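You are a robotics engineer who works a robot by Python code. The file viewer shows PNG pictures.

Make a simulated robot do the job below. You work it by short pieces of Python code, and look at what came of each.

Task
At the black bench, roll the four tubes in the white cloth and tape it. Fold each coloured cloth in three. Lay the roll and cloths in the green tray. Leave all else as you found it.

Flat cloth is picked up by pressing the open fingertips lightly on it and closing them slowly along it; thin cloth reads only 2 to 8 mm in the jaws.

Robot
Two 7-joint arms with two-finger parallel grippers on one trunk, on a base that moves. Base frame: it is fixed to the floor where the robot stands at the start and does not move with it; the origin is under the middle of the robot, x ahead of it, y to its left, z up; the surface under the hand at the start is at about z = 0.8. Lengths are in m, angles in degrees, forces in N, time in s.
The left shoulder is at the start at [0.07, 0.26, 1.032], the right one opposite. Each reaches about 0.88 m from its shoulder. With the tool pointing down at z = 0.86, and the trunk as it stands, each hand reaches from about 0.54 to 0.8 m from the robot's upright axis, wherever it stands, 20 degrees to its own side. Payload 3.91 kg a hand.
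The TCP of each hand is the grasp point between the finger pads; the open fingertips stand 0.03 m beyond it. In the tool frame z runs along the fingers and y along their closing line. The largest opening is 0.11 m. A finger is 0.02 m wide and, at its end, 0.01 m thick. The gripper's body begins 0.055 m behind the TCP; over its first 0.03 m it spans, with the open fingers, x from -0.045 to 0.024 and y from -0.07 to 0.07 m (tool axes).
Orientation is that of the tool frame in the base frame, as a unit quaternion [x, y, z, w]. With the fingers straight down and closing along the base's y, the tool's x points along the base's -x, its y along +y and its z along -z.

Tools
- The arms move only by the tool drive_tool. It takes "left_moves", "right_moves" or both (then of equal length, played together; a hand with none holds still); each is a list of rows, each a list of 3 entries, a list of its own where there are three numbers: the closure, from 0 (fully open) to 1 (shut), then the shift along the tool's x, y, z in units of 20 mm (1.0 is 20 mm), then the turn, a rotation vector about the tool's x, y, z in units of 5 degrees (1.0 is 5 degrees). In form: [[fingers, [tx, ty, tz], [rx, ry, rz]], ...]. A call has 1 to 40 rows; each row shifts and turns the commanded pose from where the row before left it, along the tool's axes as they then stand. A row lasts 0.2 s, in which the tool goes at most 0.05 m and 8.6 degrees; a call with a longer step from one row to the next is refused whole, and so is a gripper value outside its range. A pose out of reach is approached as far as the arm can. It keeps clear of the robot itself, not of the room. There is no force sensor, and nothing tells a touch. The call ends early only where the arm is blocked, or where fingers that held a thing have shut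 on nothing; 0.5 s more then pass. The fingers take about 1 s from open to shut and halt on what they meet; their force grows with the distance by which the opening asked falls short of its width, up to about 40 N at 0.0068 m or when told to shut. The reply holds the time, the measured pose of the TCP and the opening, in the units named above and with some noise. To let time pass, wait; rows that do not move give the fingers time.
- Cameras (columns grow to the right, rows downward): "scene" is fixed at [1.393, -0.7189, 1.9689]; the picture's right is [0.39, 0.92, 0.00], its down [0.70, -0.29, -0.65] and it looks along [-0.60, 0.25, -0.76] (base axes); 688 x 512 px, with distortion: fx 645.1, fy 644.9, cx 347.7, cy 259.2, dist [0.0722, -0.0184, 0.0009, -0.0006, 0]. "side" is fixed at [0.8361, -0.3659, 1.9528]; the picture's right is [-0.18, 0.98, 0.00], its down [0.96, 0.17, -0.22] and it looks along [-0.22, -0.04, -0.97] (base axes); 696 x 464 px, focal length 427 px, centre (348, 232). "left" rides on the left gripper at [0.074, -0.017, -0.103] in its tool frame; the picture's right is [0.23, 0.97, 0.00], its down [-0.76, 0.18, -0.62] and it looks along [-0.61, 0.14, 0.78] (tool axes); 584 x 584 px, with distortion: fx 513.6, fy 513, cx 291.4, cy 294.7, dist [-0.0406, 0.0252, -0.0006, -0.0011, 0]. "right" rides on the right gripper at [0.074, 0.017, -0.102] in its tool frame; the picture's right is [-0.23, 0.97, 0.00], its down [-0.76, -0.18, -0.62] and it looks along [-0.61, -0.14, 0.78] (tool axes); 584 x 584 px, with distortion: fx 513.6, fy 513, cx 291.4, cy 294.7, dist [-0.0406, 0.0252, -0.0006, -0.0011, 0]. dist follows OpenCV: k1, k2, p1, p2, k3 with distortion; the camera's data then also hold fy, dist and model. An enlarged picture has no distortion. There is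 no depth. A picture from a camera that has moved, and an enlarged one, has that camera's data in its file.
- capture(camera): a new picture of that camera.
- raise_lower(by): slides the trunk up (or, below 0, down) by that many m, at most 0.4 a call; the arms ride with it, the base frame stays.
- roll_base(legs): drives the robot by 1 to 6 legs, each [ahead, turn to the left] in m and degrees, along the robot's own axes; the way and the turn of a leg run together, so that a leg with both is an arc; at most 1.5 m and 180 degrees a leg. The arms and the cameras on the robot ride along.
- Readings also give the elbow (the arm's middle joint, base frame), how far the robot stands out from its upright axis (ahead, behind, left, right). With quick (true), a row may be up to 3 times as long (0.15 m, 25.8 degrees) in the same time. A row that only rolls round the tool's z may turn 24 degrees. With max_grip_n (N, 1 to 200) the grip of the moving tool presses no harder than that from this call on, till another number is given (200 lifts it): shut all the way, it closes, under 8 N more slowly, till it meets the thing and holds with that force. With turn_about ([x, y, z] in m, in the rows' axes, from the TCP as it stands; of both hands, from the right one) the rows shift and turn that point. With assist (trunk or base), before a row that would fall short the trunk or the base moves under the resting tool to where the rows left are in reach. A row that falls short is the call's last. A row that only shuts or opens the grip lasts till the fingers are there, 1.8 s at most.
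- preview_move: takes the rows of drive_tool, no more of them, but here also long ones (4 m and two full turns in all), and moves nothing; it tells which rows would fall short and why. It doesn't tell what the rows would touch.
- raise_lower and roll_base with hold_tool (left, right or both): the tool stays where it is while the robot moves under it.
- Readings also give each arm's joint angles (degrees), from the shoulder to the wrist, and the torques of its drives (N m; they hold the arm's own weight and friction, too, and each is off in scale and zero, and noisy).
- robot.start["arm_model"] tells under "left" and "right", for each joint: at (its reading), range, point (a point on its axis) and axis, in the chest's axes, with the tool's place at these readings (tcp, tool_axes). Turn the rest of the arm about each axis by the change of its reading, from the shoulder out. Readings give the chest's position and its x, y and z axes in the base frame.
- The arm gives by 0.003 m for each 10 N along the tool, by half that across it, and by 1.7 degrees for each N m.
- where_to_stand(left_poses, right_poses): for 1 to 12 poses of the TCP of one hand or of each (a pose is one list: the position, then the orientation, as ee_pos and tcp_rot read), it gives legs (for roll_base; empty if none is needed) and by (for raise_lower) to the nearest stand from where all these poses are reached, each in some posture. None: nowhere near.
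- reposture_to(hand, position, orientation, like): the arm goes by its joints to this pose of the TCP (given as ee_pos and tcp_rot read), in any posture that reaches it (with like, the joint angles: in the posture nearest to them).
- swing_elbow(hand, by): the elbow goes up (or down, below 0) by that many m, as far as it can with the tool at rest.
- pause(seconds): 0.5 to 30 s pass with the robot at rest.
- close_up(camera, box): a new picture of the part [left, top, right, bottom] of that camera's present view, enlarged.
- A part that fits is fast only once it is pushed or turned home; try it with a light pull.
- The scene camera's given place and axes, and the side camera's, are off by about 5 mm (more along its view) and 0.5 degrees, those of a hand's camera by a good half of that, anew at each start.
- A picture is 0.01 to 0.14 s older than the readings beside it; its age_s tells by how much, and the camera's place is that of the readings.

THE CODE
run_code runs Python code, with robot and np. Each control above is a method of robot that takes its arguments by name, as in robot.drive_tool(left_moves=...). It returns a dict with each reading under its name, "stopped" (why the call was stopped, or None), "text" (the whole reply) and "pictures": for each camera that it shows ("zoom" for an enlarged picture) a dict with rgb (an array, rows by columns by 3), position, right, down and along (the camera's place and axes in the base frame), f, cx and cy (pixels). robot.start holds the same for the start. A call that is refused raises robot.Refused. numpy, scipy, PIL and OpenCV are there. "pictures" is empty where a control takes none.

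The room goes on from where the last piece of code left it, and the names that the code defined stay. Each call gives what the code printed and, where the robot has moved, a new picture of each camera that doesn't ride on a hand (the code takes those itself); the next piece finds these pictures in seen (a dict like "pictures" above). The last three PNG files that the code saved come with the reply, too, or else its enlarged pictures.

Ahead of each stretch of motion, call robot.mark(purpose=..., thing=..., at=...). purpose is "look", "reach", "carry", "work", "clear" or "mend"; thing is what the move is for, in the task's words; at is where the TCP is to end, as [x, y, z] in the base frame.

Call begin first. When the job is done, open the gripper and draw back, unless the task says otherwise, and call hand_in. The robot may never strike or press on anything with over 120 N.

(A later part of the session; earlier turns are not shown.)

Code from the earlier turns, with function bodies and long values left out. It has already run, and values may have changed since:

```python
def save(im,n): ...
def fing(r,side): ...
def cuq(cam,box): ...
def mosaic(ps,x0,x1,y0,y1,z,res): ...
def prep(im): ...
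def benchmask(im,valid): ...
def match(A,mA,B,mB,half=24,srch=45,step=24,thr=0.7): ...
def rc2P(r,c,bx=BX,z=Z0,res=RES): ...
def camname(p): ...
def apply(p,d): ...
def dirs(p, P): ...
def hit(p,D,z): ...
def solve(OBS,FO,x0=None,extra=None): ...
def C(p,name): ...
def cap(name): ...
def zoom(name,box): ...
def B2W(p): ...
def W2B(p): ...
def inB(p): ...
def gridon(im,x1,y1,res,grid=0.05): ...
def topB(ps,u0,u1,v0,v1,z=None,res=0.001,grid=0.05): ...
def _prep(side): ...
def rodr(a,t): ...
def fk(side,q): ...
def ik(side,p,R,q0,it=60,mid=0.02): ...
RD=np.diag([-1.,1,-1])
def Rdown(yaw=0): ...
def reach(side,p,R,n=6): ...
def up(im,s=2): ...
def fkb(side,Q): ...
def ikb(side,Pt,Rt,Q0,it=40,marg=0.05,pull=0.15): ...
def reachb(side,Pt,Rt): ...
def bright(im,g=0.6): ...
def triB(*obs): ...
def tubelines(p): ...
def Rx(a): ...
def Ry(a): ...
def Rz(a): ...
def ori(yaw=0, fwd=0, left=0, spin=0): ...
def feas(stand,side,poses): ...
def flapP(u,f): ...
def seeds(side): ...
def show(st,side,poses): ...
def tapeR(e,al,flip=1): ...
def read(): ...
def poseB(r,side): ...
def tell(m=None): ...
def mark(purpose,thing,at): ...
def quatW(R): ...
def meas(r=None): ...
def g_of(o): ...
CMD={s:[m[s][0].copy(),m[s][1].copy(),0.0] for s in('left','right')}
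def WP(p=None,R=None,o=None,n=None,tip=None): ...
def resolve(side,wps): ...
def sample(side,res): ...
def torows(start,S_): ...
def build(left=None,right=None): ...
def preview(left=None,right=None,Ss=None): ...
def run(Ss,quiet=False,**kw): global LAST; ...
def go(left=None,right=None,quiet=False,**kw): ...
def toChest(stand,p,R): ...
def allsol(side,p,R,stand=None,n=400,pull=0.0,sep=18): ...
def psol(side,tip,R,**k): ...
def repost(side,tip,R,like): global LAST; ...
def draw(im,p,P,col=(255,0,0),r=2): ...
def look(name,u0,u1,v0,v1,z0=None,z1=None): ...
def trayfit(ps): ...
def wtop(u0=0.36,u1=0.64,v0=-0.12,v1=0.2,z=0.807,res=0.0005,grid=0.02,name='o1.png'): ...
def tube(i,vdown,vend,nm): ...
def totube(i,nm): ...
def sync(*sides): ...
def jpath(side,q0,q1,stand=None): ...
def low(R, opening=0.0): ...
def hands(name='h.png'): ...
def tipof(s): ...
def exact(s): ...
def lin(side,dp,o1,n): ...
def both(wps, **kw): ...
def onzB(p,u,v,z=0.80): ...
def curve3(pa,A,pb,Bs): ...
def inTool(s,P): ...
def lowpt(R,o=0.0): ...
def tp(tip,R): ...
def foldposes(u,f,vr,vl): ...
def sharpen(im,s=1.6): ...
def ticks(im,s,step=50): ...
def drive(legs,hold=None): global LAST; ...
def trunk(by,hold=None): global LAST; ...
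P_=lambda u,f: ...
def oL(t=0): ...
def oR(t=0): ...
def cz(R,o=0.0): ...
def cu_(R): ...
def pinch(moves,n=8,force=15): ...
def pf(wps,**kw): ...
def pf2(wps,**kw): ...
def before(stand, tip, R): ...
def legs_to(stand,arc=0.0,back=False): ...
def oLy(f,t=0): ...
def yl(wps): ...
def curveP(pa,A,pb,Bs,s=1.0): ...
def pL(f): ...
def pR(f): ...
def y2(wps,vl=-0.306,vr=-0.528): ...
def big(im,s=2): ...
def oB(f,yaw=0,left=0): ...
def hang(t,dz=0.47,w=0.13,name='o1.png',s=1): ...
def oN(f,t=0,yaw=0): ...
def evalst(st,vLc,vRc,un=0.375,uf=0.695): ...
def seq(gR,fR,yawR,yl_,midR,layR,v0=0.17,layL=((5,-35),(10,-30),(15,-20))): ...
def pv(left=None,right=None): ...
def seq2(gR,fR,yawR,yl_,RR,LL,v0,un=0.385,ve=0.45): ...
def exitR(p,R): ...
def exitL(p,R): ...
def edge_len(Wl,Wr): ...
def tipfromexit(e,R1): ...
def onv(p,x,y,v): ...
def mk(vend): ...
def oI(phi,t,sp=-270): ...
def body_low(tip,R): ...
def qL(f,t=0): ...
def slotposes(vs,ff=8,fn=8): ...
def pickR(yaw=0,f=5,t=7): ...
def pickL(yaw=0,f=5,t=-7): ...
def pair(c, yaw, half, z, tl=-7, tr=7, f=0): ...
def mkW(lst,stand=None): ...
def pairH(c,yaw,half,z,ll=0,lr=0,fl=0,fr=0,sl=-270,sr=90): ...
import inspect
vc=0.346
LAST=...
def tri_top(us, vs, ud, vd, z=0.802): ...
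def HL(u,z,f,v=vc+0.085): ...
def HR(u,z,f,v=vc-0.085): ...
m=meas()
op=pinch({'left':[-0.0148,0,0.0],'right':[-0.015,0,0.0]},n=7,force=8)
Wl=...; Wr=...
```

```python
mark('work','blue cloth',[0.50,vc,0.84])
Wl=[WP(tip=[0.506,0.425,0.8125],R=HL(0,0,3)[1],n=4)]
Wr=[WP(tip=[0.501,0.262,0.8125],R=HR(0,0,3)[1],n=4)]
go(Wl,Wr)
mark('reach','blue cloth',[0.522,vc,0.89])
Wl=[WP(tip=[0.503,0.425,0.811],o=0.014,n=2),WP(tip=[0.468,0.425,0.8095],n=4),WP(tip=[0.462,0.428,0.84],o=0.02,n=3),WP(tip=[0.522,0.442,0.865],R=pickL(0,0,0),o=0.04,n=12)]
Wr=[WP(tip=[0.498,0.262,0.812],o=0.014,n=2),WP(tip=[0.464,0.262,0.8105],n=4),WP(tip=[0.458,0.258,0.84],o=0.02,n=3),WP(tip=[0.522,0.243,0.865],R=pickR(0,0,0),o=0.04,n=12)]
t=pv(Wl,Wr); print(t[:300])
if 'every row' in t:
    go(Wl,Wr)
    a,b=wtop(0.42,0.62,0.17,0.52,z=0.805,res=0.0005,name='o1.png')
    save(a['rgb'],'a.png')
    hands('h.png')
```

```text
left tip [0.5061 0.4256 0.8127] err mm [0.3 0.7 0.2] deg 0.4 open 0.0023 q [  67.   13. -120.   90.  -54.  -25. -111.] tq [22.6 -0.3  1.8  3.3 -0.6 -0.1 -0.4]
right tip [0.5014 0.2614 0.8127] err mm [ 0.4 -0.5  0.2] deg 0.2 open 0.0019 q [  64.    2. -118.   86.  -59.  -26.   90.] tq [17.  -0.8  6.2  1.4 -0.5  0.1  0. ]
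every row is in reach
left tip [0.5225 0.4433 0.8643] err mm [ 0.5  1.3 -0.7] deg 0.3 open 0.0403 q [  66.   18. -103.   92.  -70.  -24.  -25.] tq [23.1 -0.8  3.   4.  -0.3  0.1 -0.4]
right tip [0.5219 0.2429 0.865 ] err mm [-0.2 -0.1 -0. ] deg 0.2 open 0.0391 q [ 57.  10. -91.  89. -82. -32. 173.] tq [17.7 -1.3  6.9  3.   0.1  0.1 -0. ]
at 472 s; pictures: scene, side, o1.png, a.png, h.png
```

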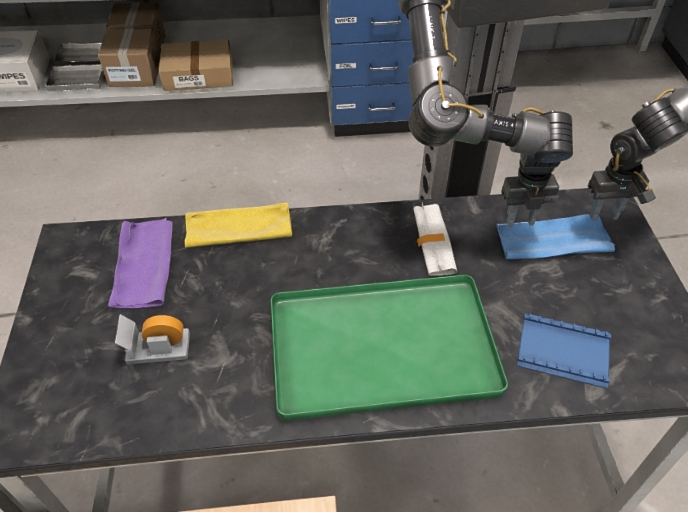

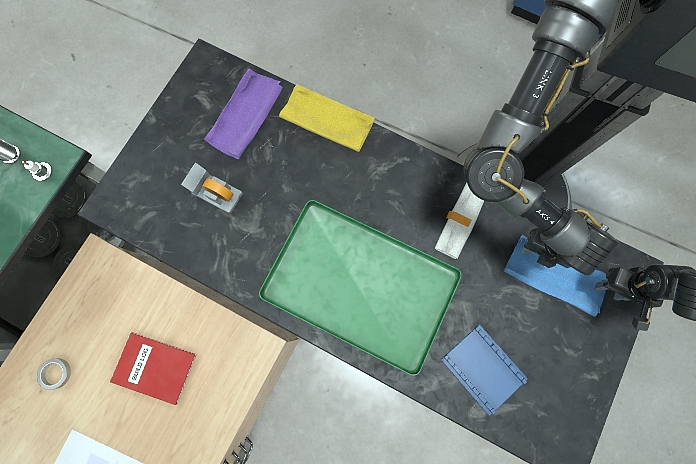

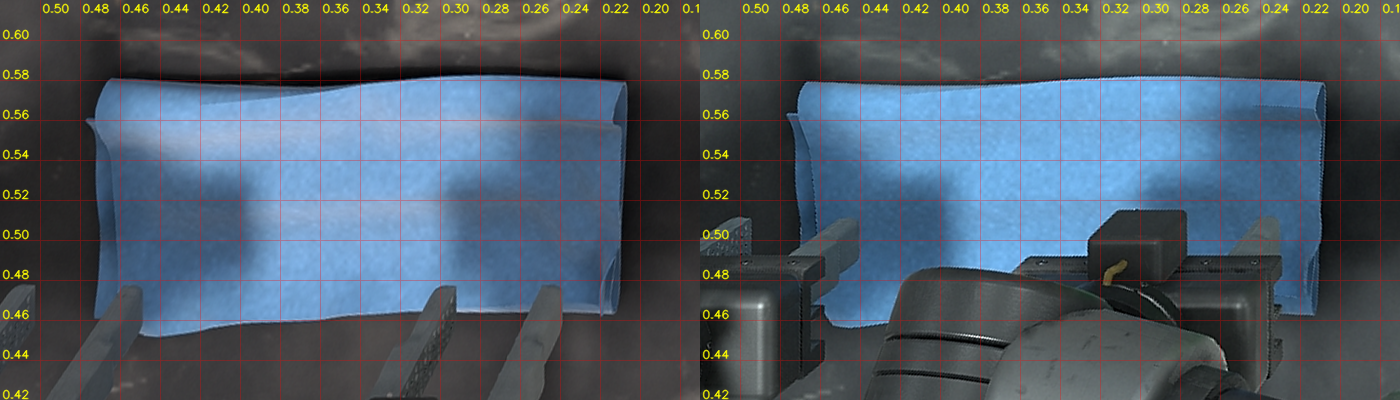

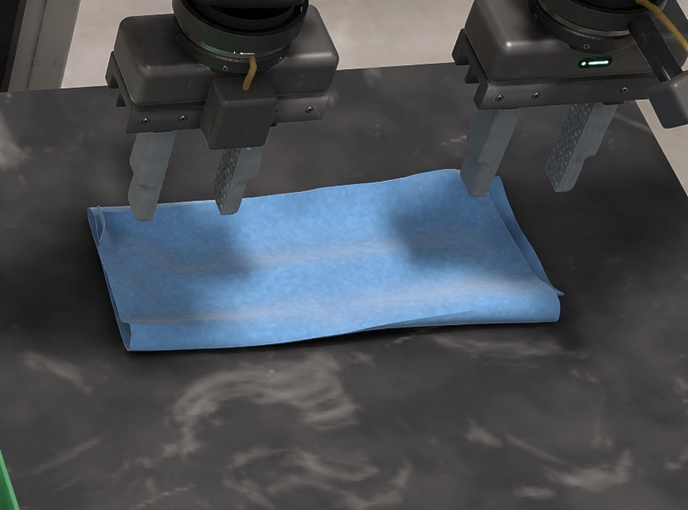

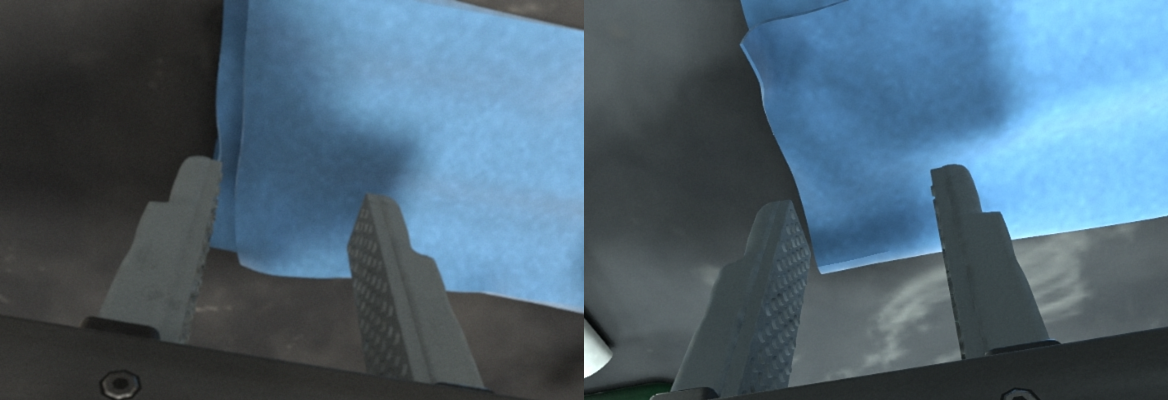

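```python
m=tell()
for s in('left','right'): print(s,'x',m[s][1][:,0].round(2)); print(s, W2B(cap(s)['position']) if 'position' in cap(s) else cap(s).keys())
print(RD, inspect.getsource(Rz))
print(LAST['text'][-330:])
print([ (j['range']) for j in robot.start['arm_model']['left']['joints']] if 'joints' in robot.start['arm_model']['left'] else robot.start['arm_model']['left'])
print([ (j['range']) for j in robot.start['arm_model']['right']['joints']] if 'joints' in robot.start['arm_model']['right'] else '')
```

```text
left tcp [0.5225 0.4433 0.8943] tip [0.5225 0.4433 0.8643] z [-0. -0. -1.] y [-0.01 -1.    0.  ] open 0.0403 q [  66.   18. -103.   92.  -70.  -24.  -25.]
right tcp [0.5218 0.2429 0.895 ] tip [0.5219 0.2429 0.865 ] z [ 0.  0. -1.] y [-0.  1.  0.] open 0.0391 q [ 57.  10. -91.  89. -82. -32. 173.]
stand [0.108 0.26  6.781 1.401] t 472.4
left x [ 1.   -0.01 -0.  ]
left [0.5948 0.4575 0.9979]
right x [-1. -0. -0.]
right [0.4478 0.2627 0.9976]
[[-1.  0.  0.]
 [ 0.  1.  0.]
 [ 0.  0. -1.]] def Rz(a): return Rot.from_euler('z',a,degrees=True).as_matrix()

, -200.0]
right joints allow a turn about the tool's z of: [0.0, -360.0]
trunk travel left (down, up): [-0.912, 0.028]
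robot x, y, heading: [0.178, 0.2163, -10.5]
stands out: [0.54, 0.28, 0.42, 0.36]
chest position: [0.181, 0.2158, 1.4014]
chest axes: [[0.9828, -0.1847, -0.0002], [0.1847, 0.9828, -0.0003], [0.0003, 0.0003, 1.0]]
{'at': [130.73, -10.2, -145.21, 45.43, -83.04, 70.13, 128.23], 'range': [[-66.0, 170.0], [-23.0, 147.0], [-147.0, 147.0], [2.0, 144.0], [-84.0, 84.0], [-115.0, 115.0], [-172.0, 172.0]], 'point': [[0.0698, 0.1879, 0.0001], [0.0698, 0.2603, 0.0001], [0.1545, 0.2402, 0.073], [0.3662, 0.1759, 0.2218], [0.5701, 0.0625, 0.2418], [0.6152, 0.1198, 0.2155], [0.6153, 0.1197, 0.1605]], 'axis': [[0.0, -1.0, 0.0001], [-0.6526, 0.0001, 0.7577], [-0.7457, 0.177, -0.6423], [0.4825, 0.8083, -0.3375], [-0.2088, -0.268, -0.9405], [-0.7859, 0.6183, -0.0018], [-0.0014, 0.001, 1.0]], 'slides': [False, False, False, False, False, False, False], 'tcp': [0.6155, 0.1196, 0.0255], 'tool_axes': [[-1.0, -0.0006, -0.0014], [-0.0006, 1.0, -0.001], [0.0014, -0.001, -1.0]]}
at 472 s; pictures: none, as the robot has not moved
```

```python
def seq_pick(c,yaw,half):
    return [(pair(c,yaw,half+0.016,0.8015,0,0),6),(pair(c,yaw,half,0.8015,0,0),6),(pair(c,yaw,half-0.004,0.86,-5,5),4)]
c0=(0.522,0.336)
for yaw in (0,3,6):
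    Wl,Wr=mkW(seq_pick(c0,yaw,0.084)); print(yaw,pv(Wl,Wr)[:200])
cT=(0.796,0.041)
for st in [(0.27,-0.02,10,1.401),(0.27,-0.06,15,1.401),(0.27,0.0,5,1.401),(0.27,0.04,0,1.401),(0.26,-0.02,10,1.401),(0.25,-0.02,10,1.38),(0.27,0.08,-5,1.401),(0.27,0.12,-10,1.401)]:
    Wl,Wr=mkW([(pair(c0,3,0.08,0.88,-5,5),4),(pair((0.56,0.32),45,0.08,0.95,-5,5),10)])
    W2l,W2r=mkW([(pair(cT,91.5,0.08,0.90,-3,3),10),(pair(cT,91.5,0.084,0.805,0,0),6),(pair(cT,91.5,0.10,0.803,0,0),4),(pair(cT,91.5,0.10,0.88,0,0),4)],st)
    print(st,pv(Wl+W2l,Wr+W2r)[:260].replace('\n',' '))
```

```text
0 every row is in reach
3 every row is in reach
6 every row is in reach
(0.27, -0.02, 10, 1.401) right hand would fall short: row 24, 25, 26, 27, 28, 30, 32, 33 (row 24: the arm would meet the other arm; short by 0.005 m and 1.0 degrees; another posture of the arm reaches the last pose; with assist the robot looks for a place from which the rows are in re
(0.27, -0.06, 15, 1.401) right hand would fall short: row 26, 27, 28, 29, 31, 32, 33 (row 26: the arm would meet the other arm; short by 0.014 m and 0.0 degrees; another posture of the arm reaches the last pose; with assist the robot looks for a place from which the rows are in reach)
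(0.27, 0.0, 5, 1.401) right hand would fall short: row 22, 25, 26, 27, 28, 29, 32, 33 (row 22: the arm would meet the other arm; short by 0.004 m and 1.0 degrees; another posture of the arm reaches the last pose; with assist the robot looks for a place from which the rows are in re
(0.27, 0.04, 0, 1.401) right hand would fall short: row 22, 23, 24, 25, 26, 28, 30, 32, 33 (row 22: the arm would meet the other arm; short by 0.011 m and 4.0 degrees; another posture of the arm reaches the last pose; with assist the robot looks for a place from which the rows are i
(0.26, -0.02, 10, 1.401) right hand would fall short: row 23, 24, 25, 26, 27, 28, 29, 30, 32, 33 (row 23: the arm would meet the other arm; short by 0.008 m and 2.0 degrees; another posture of the arm reaches the last pose; with assist the robot looks for a place from which the rows a
(0.25, -0.02, 10, 1.38) right hand would fall short: row 26, 27, 28, 29, 30, 32, 33 (row 26: joint 3 at its end (1 is at the shoulder); short by 0.015 m and 0.0 degrees; another posture of the arm reaches the last pose; with assist the robot looks for a place from which the rows are 
(0.27, 0.08, -5, 1.401) left hand would fall short: row 22 (row 22: the arm would meet the other arm; short by 0.006 m and 3.0 degrees; the last pose is in reach with the trunk moved by -0.25 m; with assist the robot looks for a place from which the rows are in reach) right hand woul
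(0.27, 0.12, -10, 1.401) right hand would fall short: row 24, 25, 26, 28, 29, 30, 31, 33, 34, 35 (row 24: joint 2, 3 at its end (1 is at the shoulder); short by 0.012 m and 4.0 degrees; the last pose is in reach with the trunk moved by -0.05 m; with assist the robot looks for a place
at 472 s; pictures: scene, side
```

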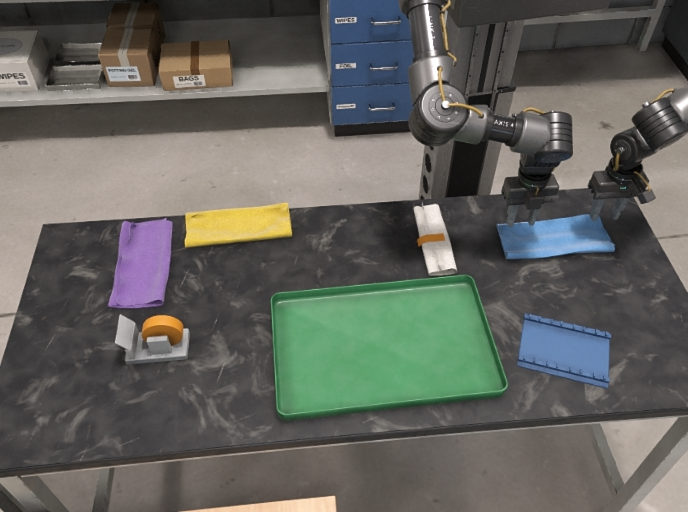

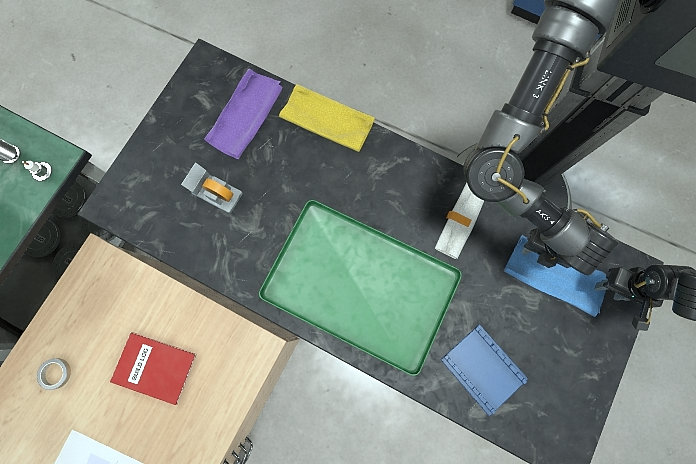

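```python
import itertools,time,re
def pair2(c,yaw,half,z,tl=0,tr=0,fl=0,fr=0):
    d=np.array([-np.sin(np.radians(yaw)),np.cos(np.radians(yaw)),0]); c=np.array([c[0],c[1],z])
    return (c+half*d,ori(yaw,fl,tl,-180)),(c-half*d,ori(yaw,fr,tr,0))
def brief(t):
    if 'every row' in t: return 'OK'
    return ' | '.join('%s %s: %s'%(h[0],r_[:22],w[:40]) for h,r_,w in re.findall(r'(left|right) hand would fall short: row ([0-9, ]+)\(row \d+: ([^;]*)',t)) or t[:80]
def try_place(st,cT,tl,tr,fl,fr,half=0.084):
    Wl,Wr=mkW([(pair2(c0,3,half-0.004,0.88,-5,5),2),(pair2((0.57,0.32),45,half-0.004,0.95,tl,tr,fl/2,fr/2),8)])
    W2l,W2r=mkW([(pair2(cT,91.5,half-0.004,0.90,tl,tr,fl,fr),8),(pair2(cT,91.5,half,0.805,tl,tr,fl,fr),4),(pair2(cT,91.5,half+0.018,0.803,tl,tr,fl,fr),2),(pair2(cT,91.5,half+0.018,0.87,tl,tr,fl,fr),2)],st)
    return brief(pv(Wl+W2l,Wr+W2r))
t0=time.time()
for st in [(0.27,-0.02,10,1.401),(0.27,-0.06,15,1.401),(0.27,-0.02,15,1.385)]:
    for tl,tr,fl,fr in [(-10,0,0,0),(-18,0,0,0),(-10,0,-10,10),(0,0,-10,10),(-10,0,0,12),(-10,0,-12,0)]:
        print(st,(tl,tr,fl,fr),try_place(st,cT,tl,tr,fl,fr))
print(time.time()-t0)
```

```text
(0.27, -0.02, 10, 1.401) (-10, 0, 0, 0) r 20, 21, 22, 23, 24 : joint 3 at its end (1 is at the shoulder
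(0.27, -0.02, 10, 1.401) (-18, 0, 0, 0) r 20, 21, 22, 23, 24 : joint 3 at its end (1 is at the shoulder
(0.27, -0.02, 10, 1.401) (-10, 0, -10, 10) r 23, 24 : joint 3 at its end (1 is at the shoulder
(0.27, -0.02, 10, 1.401) (0, 0, -10, 10) r 23, 24 : joint 3 at its end (1 is at the shoulder
(0.27, -0.02, 10, 1.401) (-10, 0, 0, 12) r 23, 24 : joint 3 at its end (1 is at the shoulder
(0.27, -0.02, 10, 1.401) (-10, 0, -12, 0) r 20, 21, 22, 23, 24 : joint 3 at its end (1 is at the shoulder
(0.27, -0.06, 15, 1.401) (-10, 0, 0, 0) r 21, 22, 23, 24 : joint 3 at its end (1 is at the shoulder
(0.27, -0.06, 15, 1.401) (-18, 0, 0, 0) r 21, 22, 23, 24 : joint 3 at its end (1 is at the shoulder
(0.27, -0.06, 15, 1.401) (-10, 0, -10, 10) r 23, 24 : joint 3 at its end (1 is at the shoulder
(0.27, -0.06, 15, 1.401) (0, 0, -10, 10) r 23, 24 : joint 3 at its end (1 is at the shoulder
(0.27, -0.06, 15, 1.401) (-10, 0, 0, 12) r 24 : joint 3 at its end (1 is at the shoulder
(0.27, -0.06, 15, 1.401) (-10, 0, -12, 0) r 21, 22, 23, 24 : joint 3 at its end (1 is at the shoulder
(0.27, -0.02, 15, 1.385) (-10, 0, 0, 0) r 23, 24 : joint 3 at its end (1 is at the shoulder
(0.27, -0.02, 15, 1.385) (-18, 0, 0, 0) r 23, 24 : joint 3 at its end (1 is at the shoulder
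(0.27, -0.02, 15, 1.385) (-10, 0, -10, 10) OK
(0.27, -0.02, 15, 1.385) (0, 0, -10, 10) OK
(0.27, -0.02, 15, 1.385) (-10, 0, 0, 12) OK
(0.27, -0.02, 15, 1.385) (-10, 0, -12, 0) r 23, 24 : joint 3 at its end (1 is at the shoulder
3.5871925354003906
at 472 s; pictures: scene, side
```

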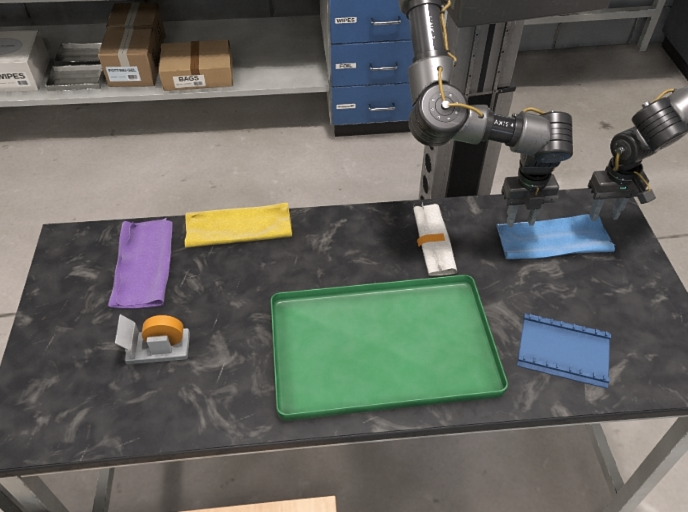

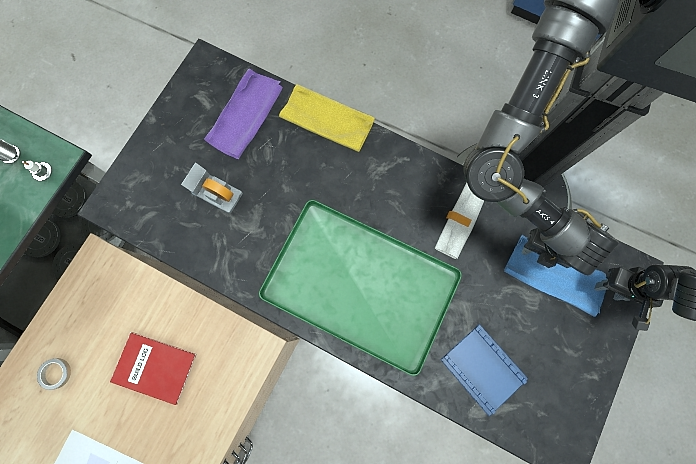

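```python
for zc in (1.37,1.34,1.31):
  for st3 in [(0.26,-0.02,10),(0.26,-0.06,15),(0.26,0.02,10),(0.26,0.04,0),(0.24,0.0,10),(0.26,0.08,0),(0.26,0.12,-10)]:
    st=st3+(zc,)
    print(st,[try_place(st,cT,*k)[:46] for k in [(-8,0,0,0),(0,0,-6,6),(-8,0,-8,8)]])
```

```text
(0.26, -0.02, 10, 1.37) ['r 21, 22, 23, 24 : joint 3 at its end (1 is at', 'r 23, 24 : joint 3 at its end (1 is at the sho', 'r 23, 24 : joint 3 at its end (1 is at the sho']
(0.26, -0.06, 15, 1.37) ['r 21, 22, 23, 24 : joint 3 at its end (1 is at', 'r 23, 24 : joint 3 at its end (1 is at the sho', 'r 24 : joint 3 at its end (1 is at the shoulde']
(0.26, 0.02, 10, 1.37) ['r 23, 24 : joint 3 at its end (1 is at the sho', 'OK', 'OK']
(0.26, 0.04, 0, 1.37) ['r 22, 23, 24, 25, 26 : joint 2, 3 at its end (', 'r 22, 23, 25, 26 : the arm would meet the othe', 'r 23, 24, 25, 26 : joint 3 at its end (1 is at']
(0.24, 0.0, 10, 1.37) ['r 20, 21, 23, 24 : the arm would meet the othe', 'r 22, 23, 24 : joint 3 at its end (1 is at the', 'r 22, 23, 24 : joint 3 at its end (1 is at the']
(0.26, 0.08, 0, 1.37) ['r 21, 22, 24, 25, 26 : the arm would meet the ', 'r 24, 25, 26 : joint 3 at its end (1 is at the', 'r 24, 25, 26 : joint 3 at its end (1 is at the']
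(0.26, 0.12, -10, 1.37) ['l 19 : the arm would meet the other arm | r 19', 'r 20, 24, 25, 26, 27, 28: the arm would meet t', 'r 23, 24, 25, 26, 27 : joint 2, 3 at its end (']
(0.26, -0.02, 10, 1.34) ['r 21, 23, 24 : the arm would meet the other ar', 'r 24 : joint 3 at its end (1 is at the shoulde', 'OK']
(0.26, -0.06, 15, 1.34) ['r 22, 23, 24 : joint 3 at its end (1 is at the', 'OK', 'OK']
(0.26, 0.02, 10, 1.34) ['OK', 'OK', 'OK']
(0.26, 0.04, 0, 1.34) ['l 19 : the arm would meet the other arm | r 21', 'r 23, 24, 25, 26 : the arm would meet the othe', 'r 24, 25, 26 : joint 3 at its end (1 is at the']
(0.24, 0.0, 10, 1.34) ['r 21, 22, 24 : the arm would meet the other ar', 'r 23, 24 : joint 3 at its end (1 is at the sho', 'r 24 : joint 3 at its end (1 is at the shoulde']
(0.26, 0.08, 0, 1.34) ['r 22, 23, 26 : the arm would meet the other ar', 'r 26 : joint 3 at its end (1 is at the shoulde', 'r 26 : joint 3 at its end (1 is at the shoulde']
(0.26, 0.12, -10, 1.34) ['l 19 : the arm would meet the other arm | r 19', 'r 24, 25, 26, 27, 28 : joint 2, 3 at its end (', 'r 23, 24, 25, 26, 27 : the arm would meet the ']
(0.26, -0.02, 10, 1.31) ['r 24 : joint 3 at its end (1 is at the shoulde', 'OK', 'OK']
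(0.26, -0.06, 15, 1.31) ['r 24 : joint 3 at its end (1 is at the shoulde', 'OK', 'OK']
(0.26, 0.02, 10, 1.31) ['OK', 'OK', 'OK']
(0.26, 0.04, 0, 1.31) ['r 21, 22, 25, 26 : the arm would meet the othe', 'r 25, 26 : joint 3 at its end (1 is at the sho', 'r 26 : joint 3 at its end (1 is at the shoulde']
(0.24, 0.0, 10, 1.31) ['r 21, 23, 24 : the arm would meet the other ar', 'OK', 'OK']
(0.26, 0.08, 0, 1.31) ['r 23, 26 : the arm would meet the other arm', 'OK', 'OK']
(0.26, 0.12, -10, 1.31) ['r 24, 25, 26, 27, 28 : joint 2, 3 at its end (', 'r 21, 26, 27, 28 : the arm would meet the othe', 'r 24, 25, 26, 27 : the arm would meet the othe']
at 472 s; pictures: scene, side
```

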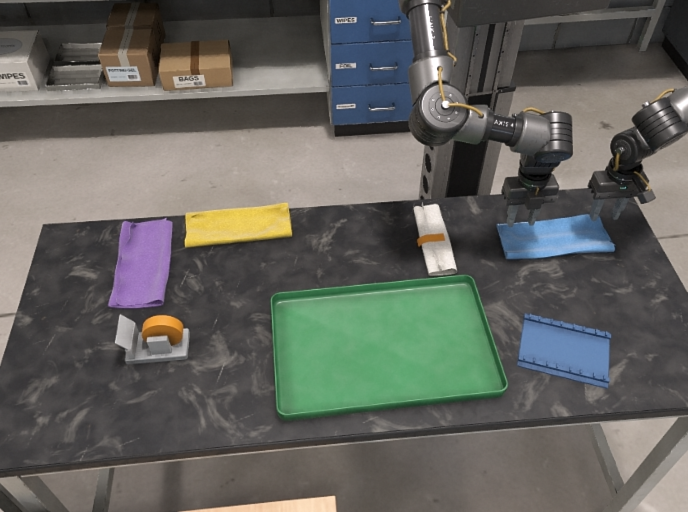

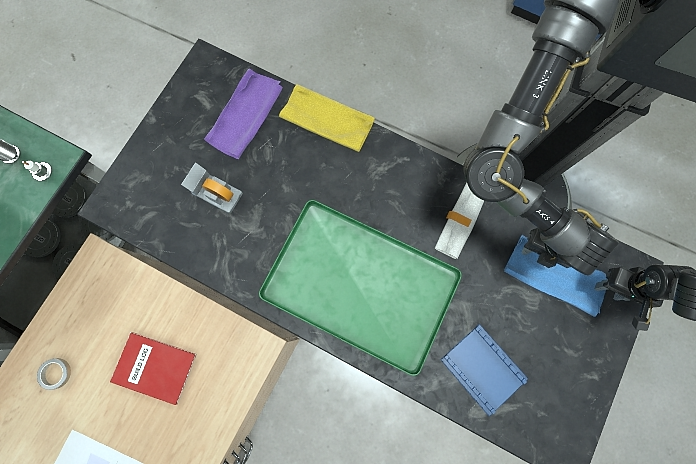

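```python
for zc in (1.32,1.29):
  for st3 in [(0.25,0.04,12),(0.25,0.06,10),(0.25,0.10,5),(0.25,0.10,10),(0.25,0.14,0),(0.25,0.14,6),(0.235,0.06,12),(0.235,0.10,8),(0.25,0.18,0),(0.25,0.18,-5)]:
    st=st3+(zc,)
    print(st,[try_place(st,cT,*k)[:40] for k in [(-8,0,0,0),(-6,0,-5,5),(-6,4,-8,8)]])
```

```text
(0.25, 0.04, 12, 1.32) ['OK', 'OK', 'OK']
(0.25, 0.06, 10, 1.32) ['OK', 'OK', 'OK']
(0.25, 0.1, 5, 1.32) ['OK', 'OK', 'OK']
(0.25, 0.1, 10, 1.32) ['OK', 'OK', 'OK']
(0.25, 0.14, 0, 1.32) ['r 24, 25, 26 : the arm would meet the ot', 'OK', 'r 26 : joint 3 at its end (1 is at the s']
(0.25, 0.14, 6, 1.32) ['l 20, 21, 22 : the arm would meet the ro', 'OK', 'OK']
(0.235, 0.06, 12, 1.32) ['OK', 'OK', 'OK']
(0.235, 0.1, 8, 1.32) ['OK', 'OK', 'OK']
(0.25, 0.18, 0, 1.32) ["l 23, 24 : the arm would meet the robot'", 'OK', 'OK']
(0.25, 0.18, -5, 1.32) ['r 22, 23, 24, 26 : the arm would meet th', 'r 26 : joint 3 at its end (1 is at the s', 'r 24, 25, 26 : joint 3 at its end (1 is ']
(0.25, 0.04, 12, 1.29) ['OK', 'OK', 'OK']
(0.25, 0.06, 10, 1.29) ['OK', 'OK', 'OK']
(0.25, 0.1, 5, 1.29) ['OK', 'OK', 'OK']
(0.25, 0.1, 10, 1.29) ['OK', 'OK', 'OK']
(0.25, 0.14, 0, 1.29) ['r 26 : the arm would meet the other arm', 'OK', 'OK']
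(0.25, 0.14, 6, 1.29) ["l 21, 22 : the arm would meet the robot'", 'OK', 'OK']
(0.235, 0.06, 12, 1.29) ['OK', 'OK', 'OK']
(0.235, 0.1, 8, 1.29) ['OK', 'OK', 'OK']
(0.25, 0.18, 0, 1.29) ["l 23, 24 : the arm would meet the robot'", 'OK', 'OK']
(0.25, 0.18, -5, 1.29) ['r 23, 25, 26 : the arm would meet the ot', 'r 26 : the arm would meet the other arm', 'r 25, 26 : joint 3 at its end (1 is at t']
at 472 s; pictures: scene, side
```

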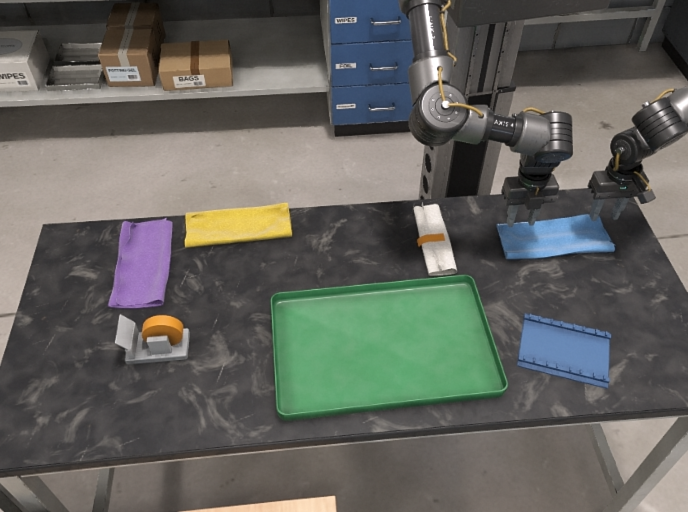

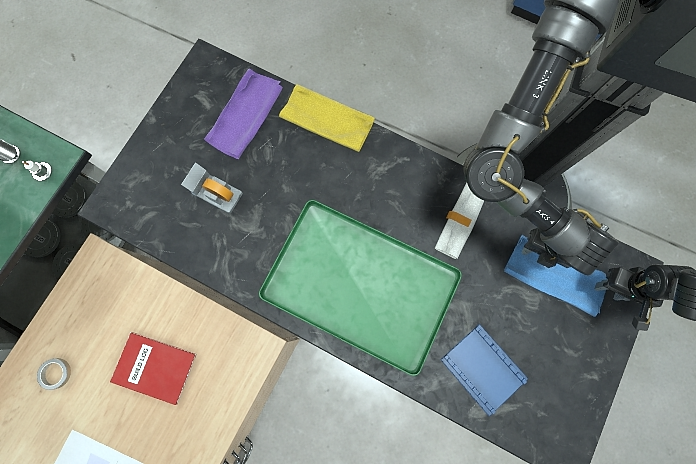

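```python
u0=0.522
Wl=[WP(tip=[u0,0.433,0.812],R=pickL(0,0,0),o=0.038,n=4),WP(tip=[u0,0.433,0.8016],n=3)]
Wr=[WP(tip=[u0,0.243,0.812],R=pickR(0,0,0),o=0.038,n=4),WP(tip=[u0,0.243,0.8018],n=3)]
t=pv(Wl+[WP(tip=[u0,0.418,0.8016],o=0.0,n=6)],Wr+[WP(tip=[u0,0.258,0.8018],o=0.0,n=6)]); print(t[:300])
if 'every row' in t:
    mark('reach','blue cloth',[u0,0.338,0.832])
    go(Wl,Wr)
    m=meas()
    for s in('left','right'): print(s,'y z-comp deg',np.degrees(m[s][1][2,1]).round(2),m[s][1][:,1].round(2))
    hands('h0.png')
    a=look('scene',0.44,0.60,0.19,0.49,0.79,0.86); save(a['rgb'],'a.png')
```

```text
every row is in reach
left tip [0.5225 0.4339 0.8034] err mm [0.6 0.8 1.8] deg 0.4 open 0.0384 q [  60.   15. -106.   81.  -62.  -25.  -33.] tq [21.2 -1.3  1.6  3.7 -0.2 -0.  -0.3]
right tip [0.5214 0.2424 0.8029] err mm [-0.7 -0.6  1.1] deg 0.2 open 0.0380 q [ 53.   9. -96.  78. -70. -33. 162.] tq [17.2 -0.6  5.8  2.2  0.   0.1  0.1]
left y z-comp deg -0.21 [-0.01 -1.   -0.  ]
right y z-comp deg -0.1 [-0.  1. -0.]
at 474 s; pictures: scene, side, h0.png, a.png
```

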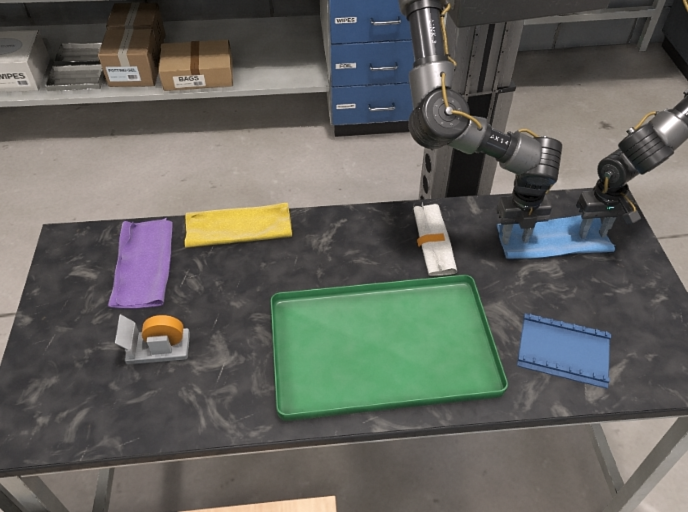

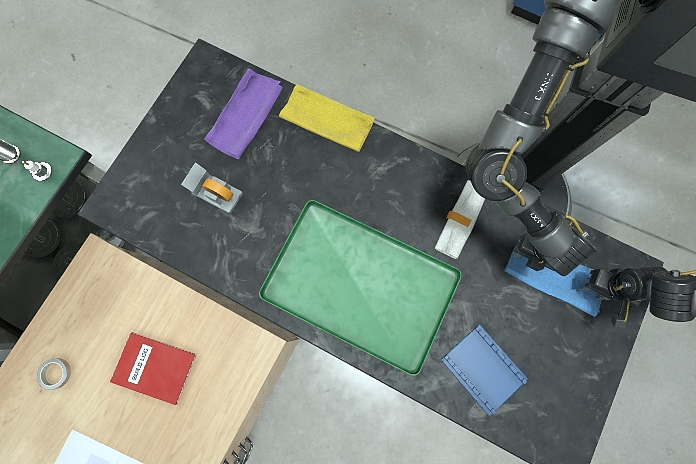

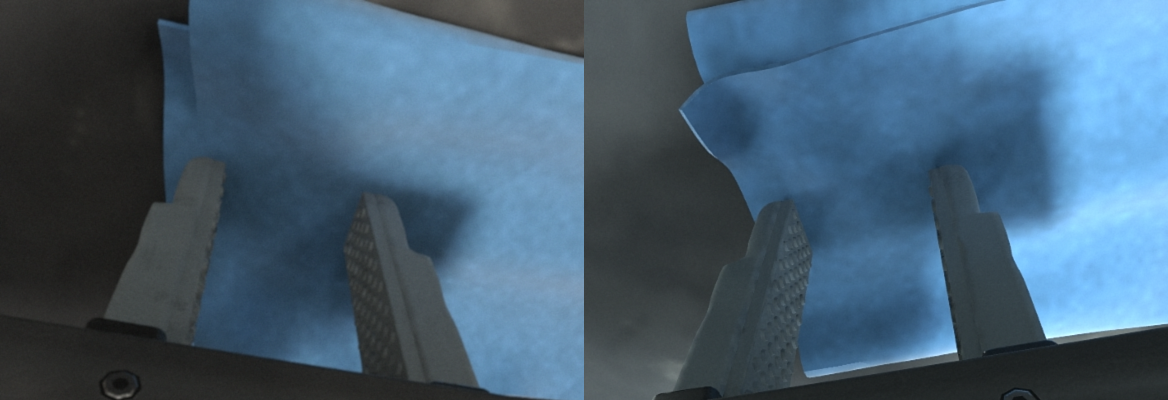

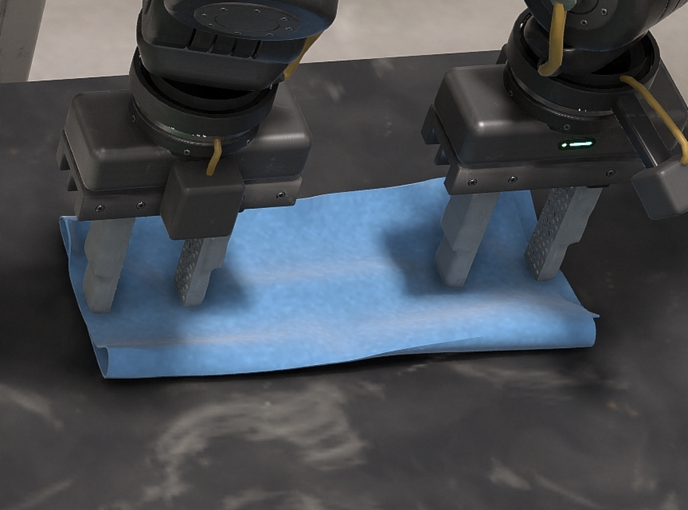

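```python
mark('reach','blue cloth',[u0,0.338,0.832])
go([WP(tip=[u0,0.433,0.8011],R=pickL(0,0,-0.25),n=1)],[WP(tip=[u0,0.243,0.8008],R=pickR(0,0,0.15),n=1)],quiet=True)
op=pinch({'left':[0,-0.015,0.0],'right':[0,0.015,0.0]},n=9,force=12); print(op)
hands('h0.png')
a=look('scene',0.44,0.60,0.19,0.49,0.79,0.86); save(a['rgb'],'a.png')
```

```text
left tip [0.5222 0.4179 0.8035] err mm [ 0.1 -0.1  2.4] deg 0.3 open 0.0030 q [  60.   13. -105.   80.  -62.  -25.  -32.] tq [19.9 -1.1  1.4  3.5 -0.4  0.1 -0.4]
right tip [0.5216 0.2593 0.8029] err mm [-0.6  1.3  2.1] deg 0.4 open 0.0023 q [ 53.   7. -96.  76. -70. -33. 162.] tq [15.9 -0.4  4.3  1.4 -0.5  0.  -0.1]
{'left': 0.003, 'right': 0.0023}
at 478 s; pictures: scene, side, h0.png, a.png
```

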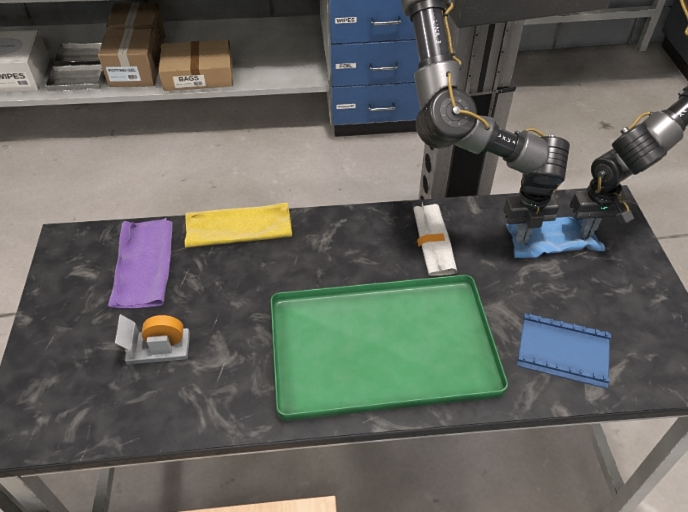

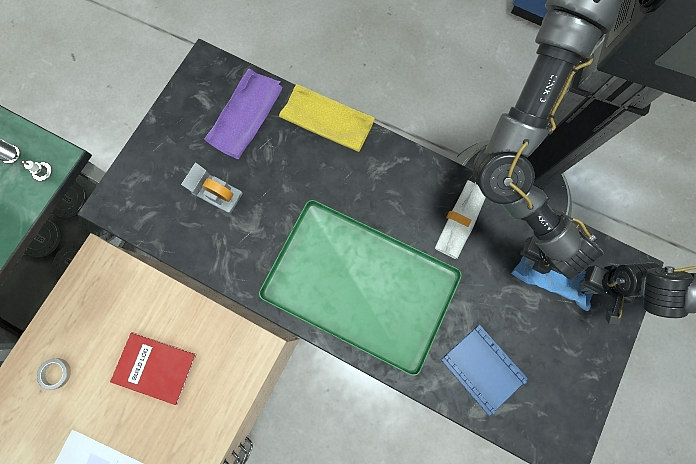

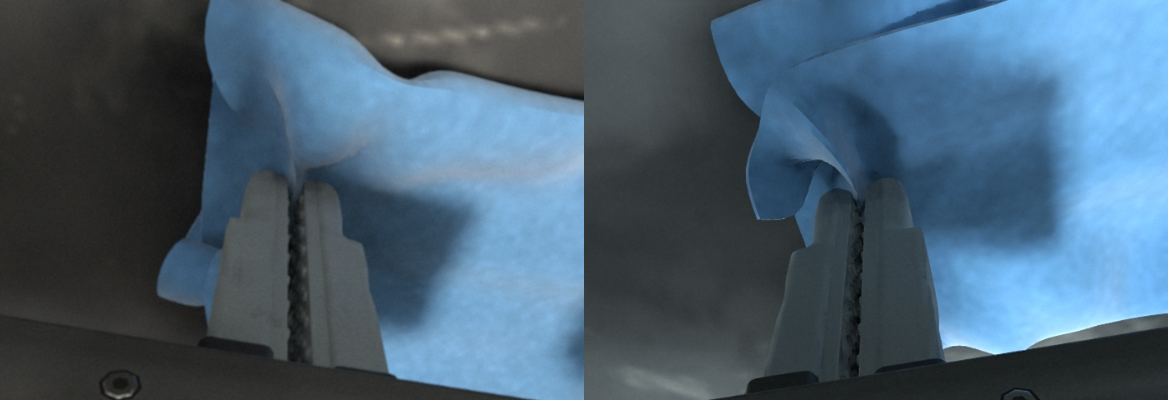

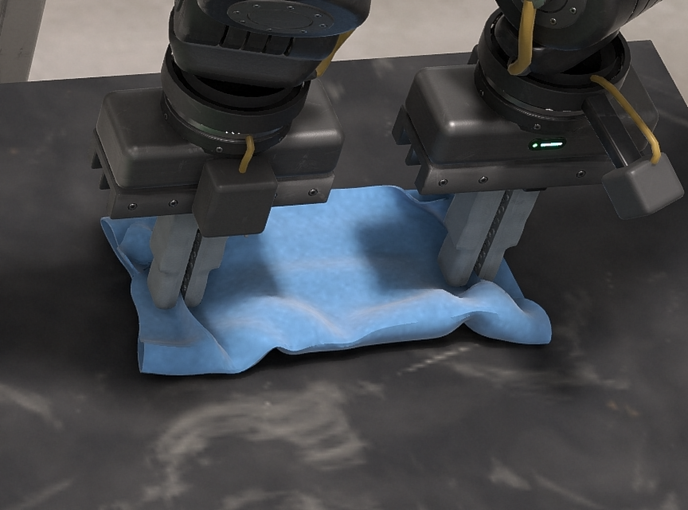

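```python
c0=(0.522,0.338)
Wl,Wr=mkW([(pair2(c0,0,0.078,0.845,-6,6),6)]); t=pv(Wl,Wr); print(t[:200])
if 'every row' in t:
    mark('carry','blue cloth',[0.522,0.338,0.875])
    go(Wl,Wr)
    hands('h0.png')
    a=look('scene',0.44,0.60,0.19,0.49,0.79,0.87); save(a['rgb'],'a.png')
    a2=look('scene',0.45,0.59,0.20,0.30,0.795,0.86); save(a2['rgb'],'b.png')
```

```text
every row is in reach
left tip [0.5225 0.4164 0.8452] err mm [0.6 0.4 0.2] deg 0.2 open 0.0034 q [  62.   19. -102.   90.  -63.  -23.  -31.] tq [22.9 -0.8  2.8  3.8 -0.1  0.1 -0.4]
right tip [0.5217 0.2597 0.8453] err mm [-0.3 -0.4  0.3] deg 0.4 open 0.0023 q [ 55.  12. -93.  88. -70. -32. 165.] tq [17.1 -1.4  7.6  2.4  0.4  0.1 -0.1]
at 479 s; pictures: scene, side, h0.png, a.png, b.png
```

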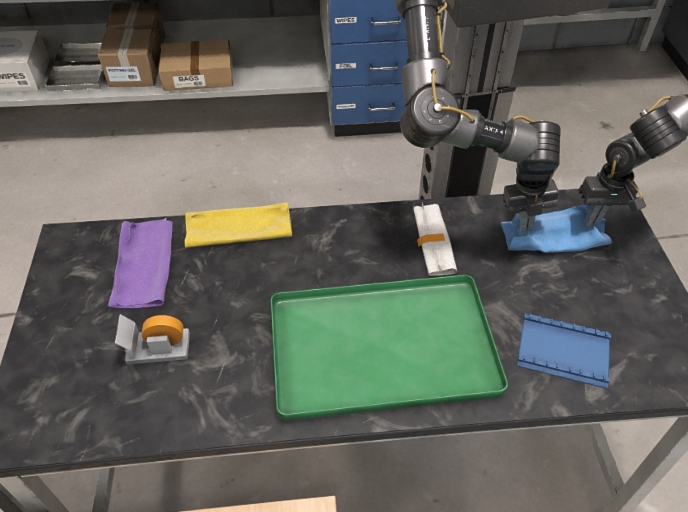

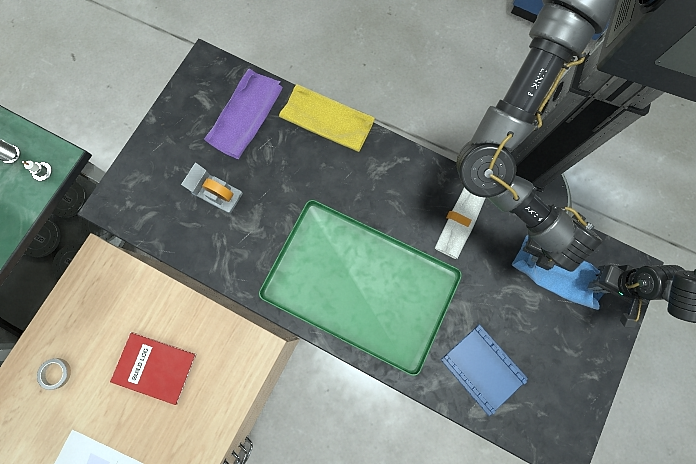

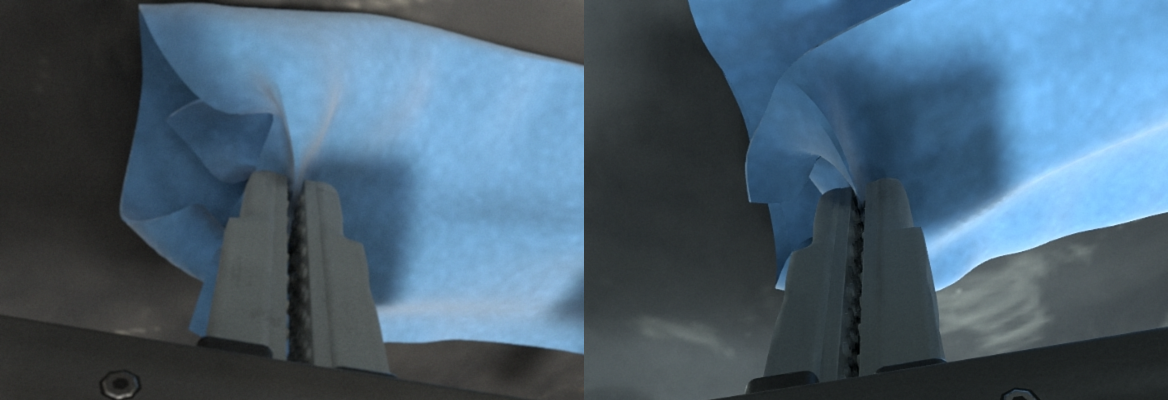

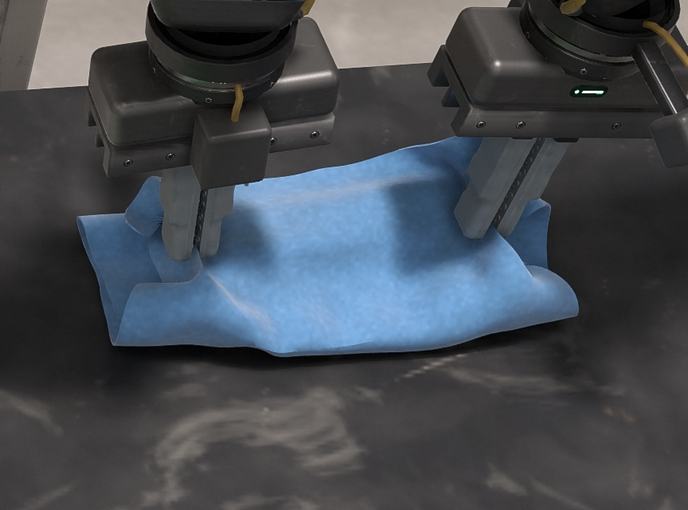

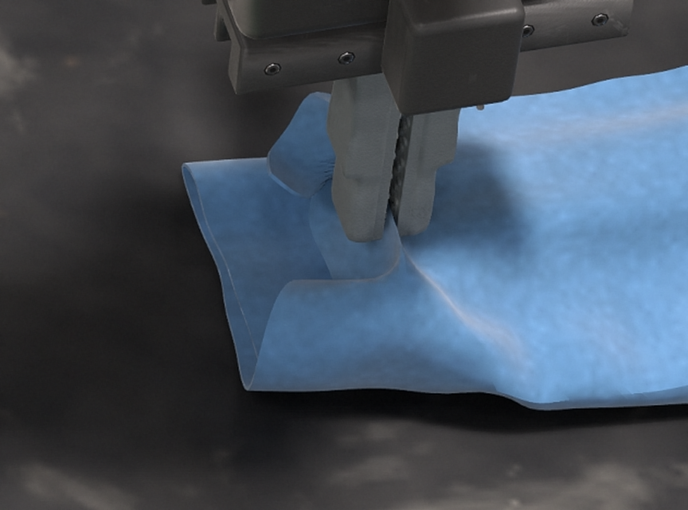

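```python
mark('mend','blue cloth',[0.522,0.338,0.834])
Wl,Wr=mkW([(pair2(c0,0,0.080,0.8045,-1,1),6)]); go(Wl,Wr)
hands('h0.png')
a=look('scene',0.44,0.60,0.19,0.49,0.79,0.87); save(a['rgb'],'a.png')
```

```text
left tip [0.522  0.4172 0.8064] err mm [-0.  -0.8  1.9] deg 0.1 open 0.0034 q [  59.   14. -105.   81.  -62.  -25.  -33.] tq [20.8 -1.7  1.3  3.1 -0.5  0.  -0.2]
right tip [0.5215 0.258  0.8048] err mm [-0.4 -0.1  0.3] deg 0.3 open 0.0023 q [ 53.   8. -95.  77. -69. -33. 161.] tq [17.8 -0.9  6.1  2.4 -0.2  0.1 -0. ]
at 481 s; pictures: scene, side, h0.png, a.png
```

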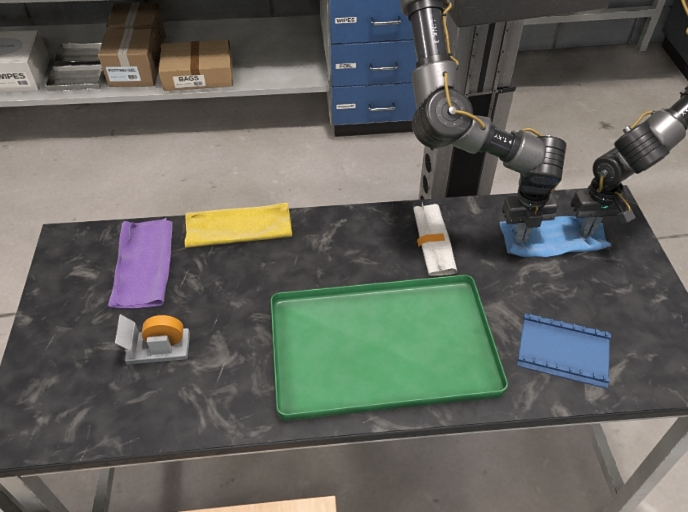

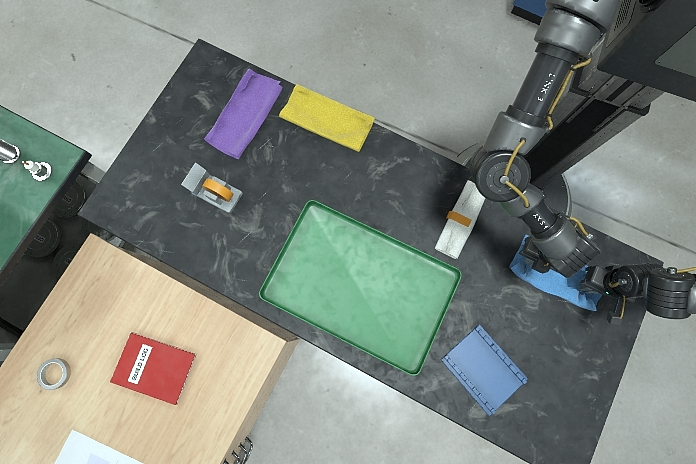

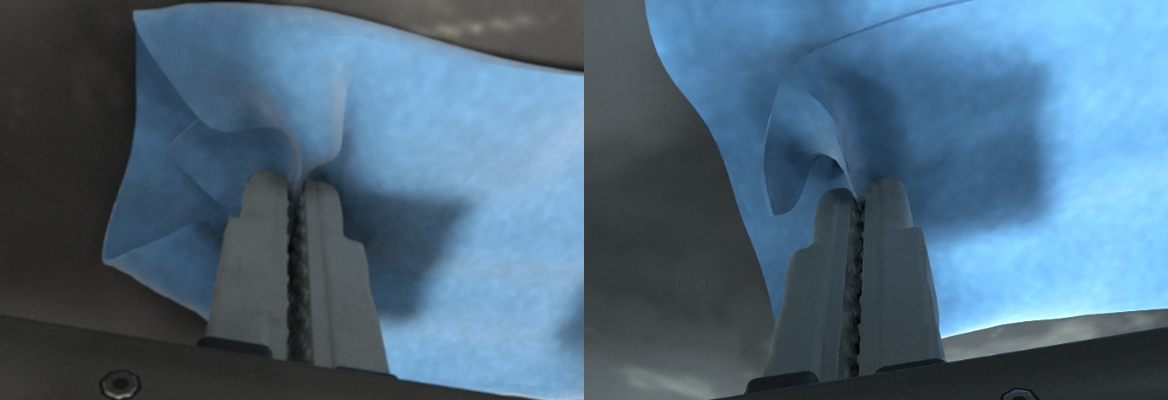

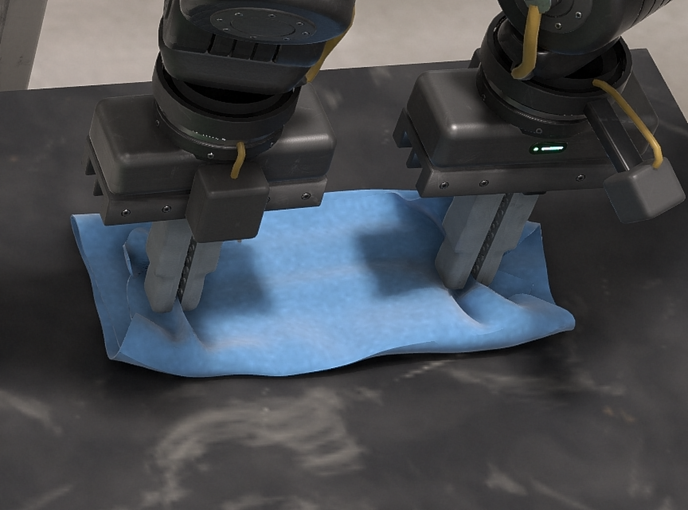

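```python
mark('mend','blue cloth',[0.522,0.338,0.842])
go([WP(tip=[u0,0.418,0.811],n=2),WP(tip=[u0,0.437,0.812],o=0.044,n=5)],[WP(tip=[u0,0.258,0.811],n=2),WP(tip=[u0,0.238,0.812],o=0.044,n=5)])
hands('h0.png')
a=look('scene',0.44,0.60,0.19,0.49,0.79,0.87); save(a['rgb'],'a.png')
```

```text
left tip [0.5226 0.4368 0.8119] err mm [ 0.6 -0.2 -0.1] deg 0.2 open 0.0445 q [  60.   17. -104.   83.  -62.  -25.  -33.] tq [22.9 -1.7  2.6  4.  -0.3  0.1 -0.3]
right tip [0.5219 0.2379 0.8121] err mm [-0.  -0.1  0.1] deg 0.3 open 0.0437 q [ 53.  11. -94.  81. -71. -33. 162.] tq [17.7 -1.1  6.7  2.6  0.1  0.1 -0. ]
at 483 s; pictures: scene, side, h0.png, a.png
```

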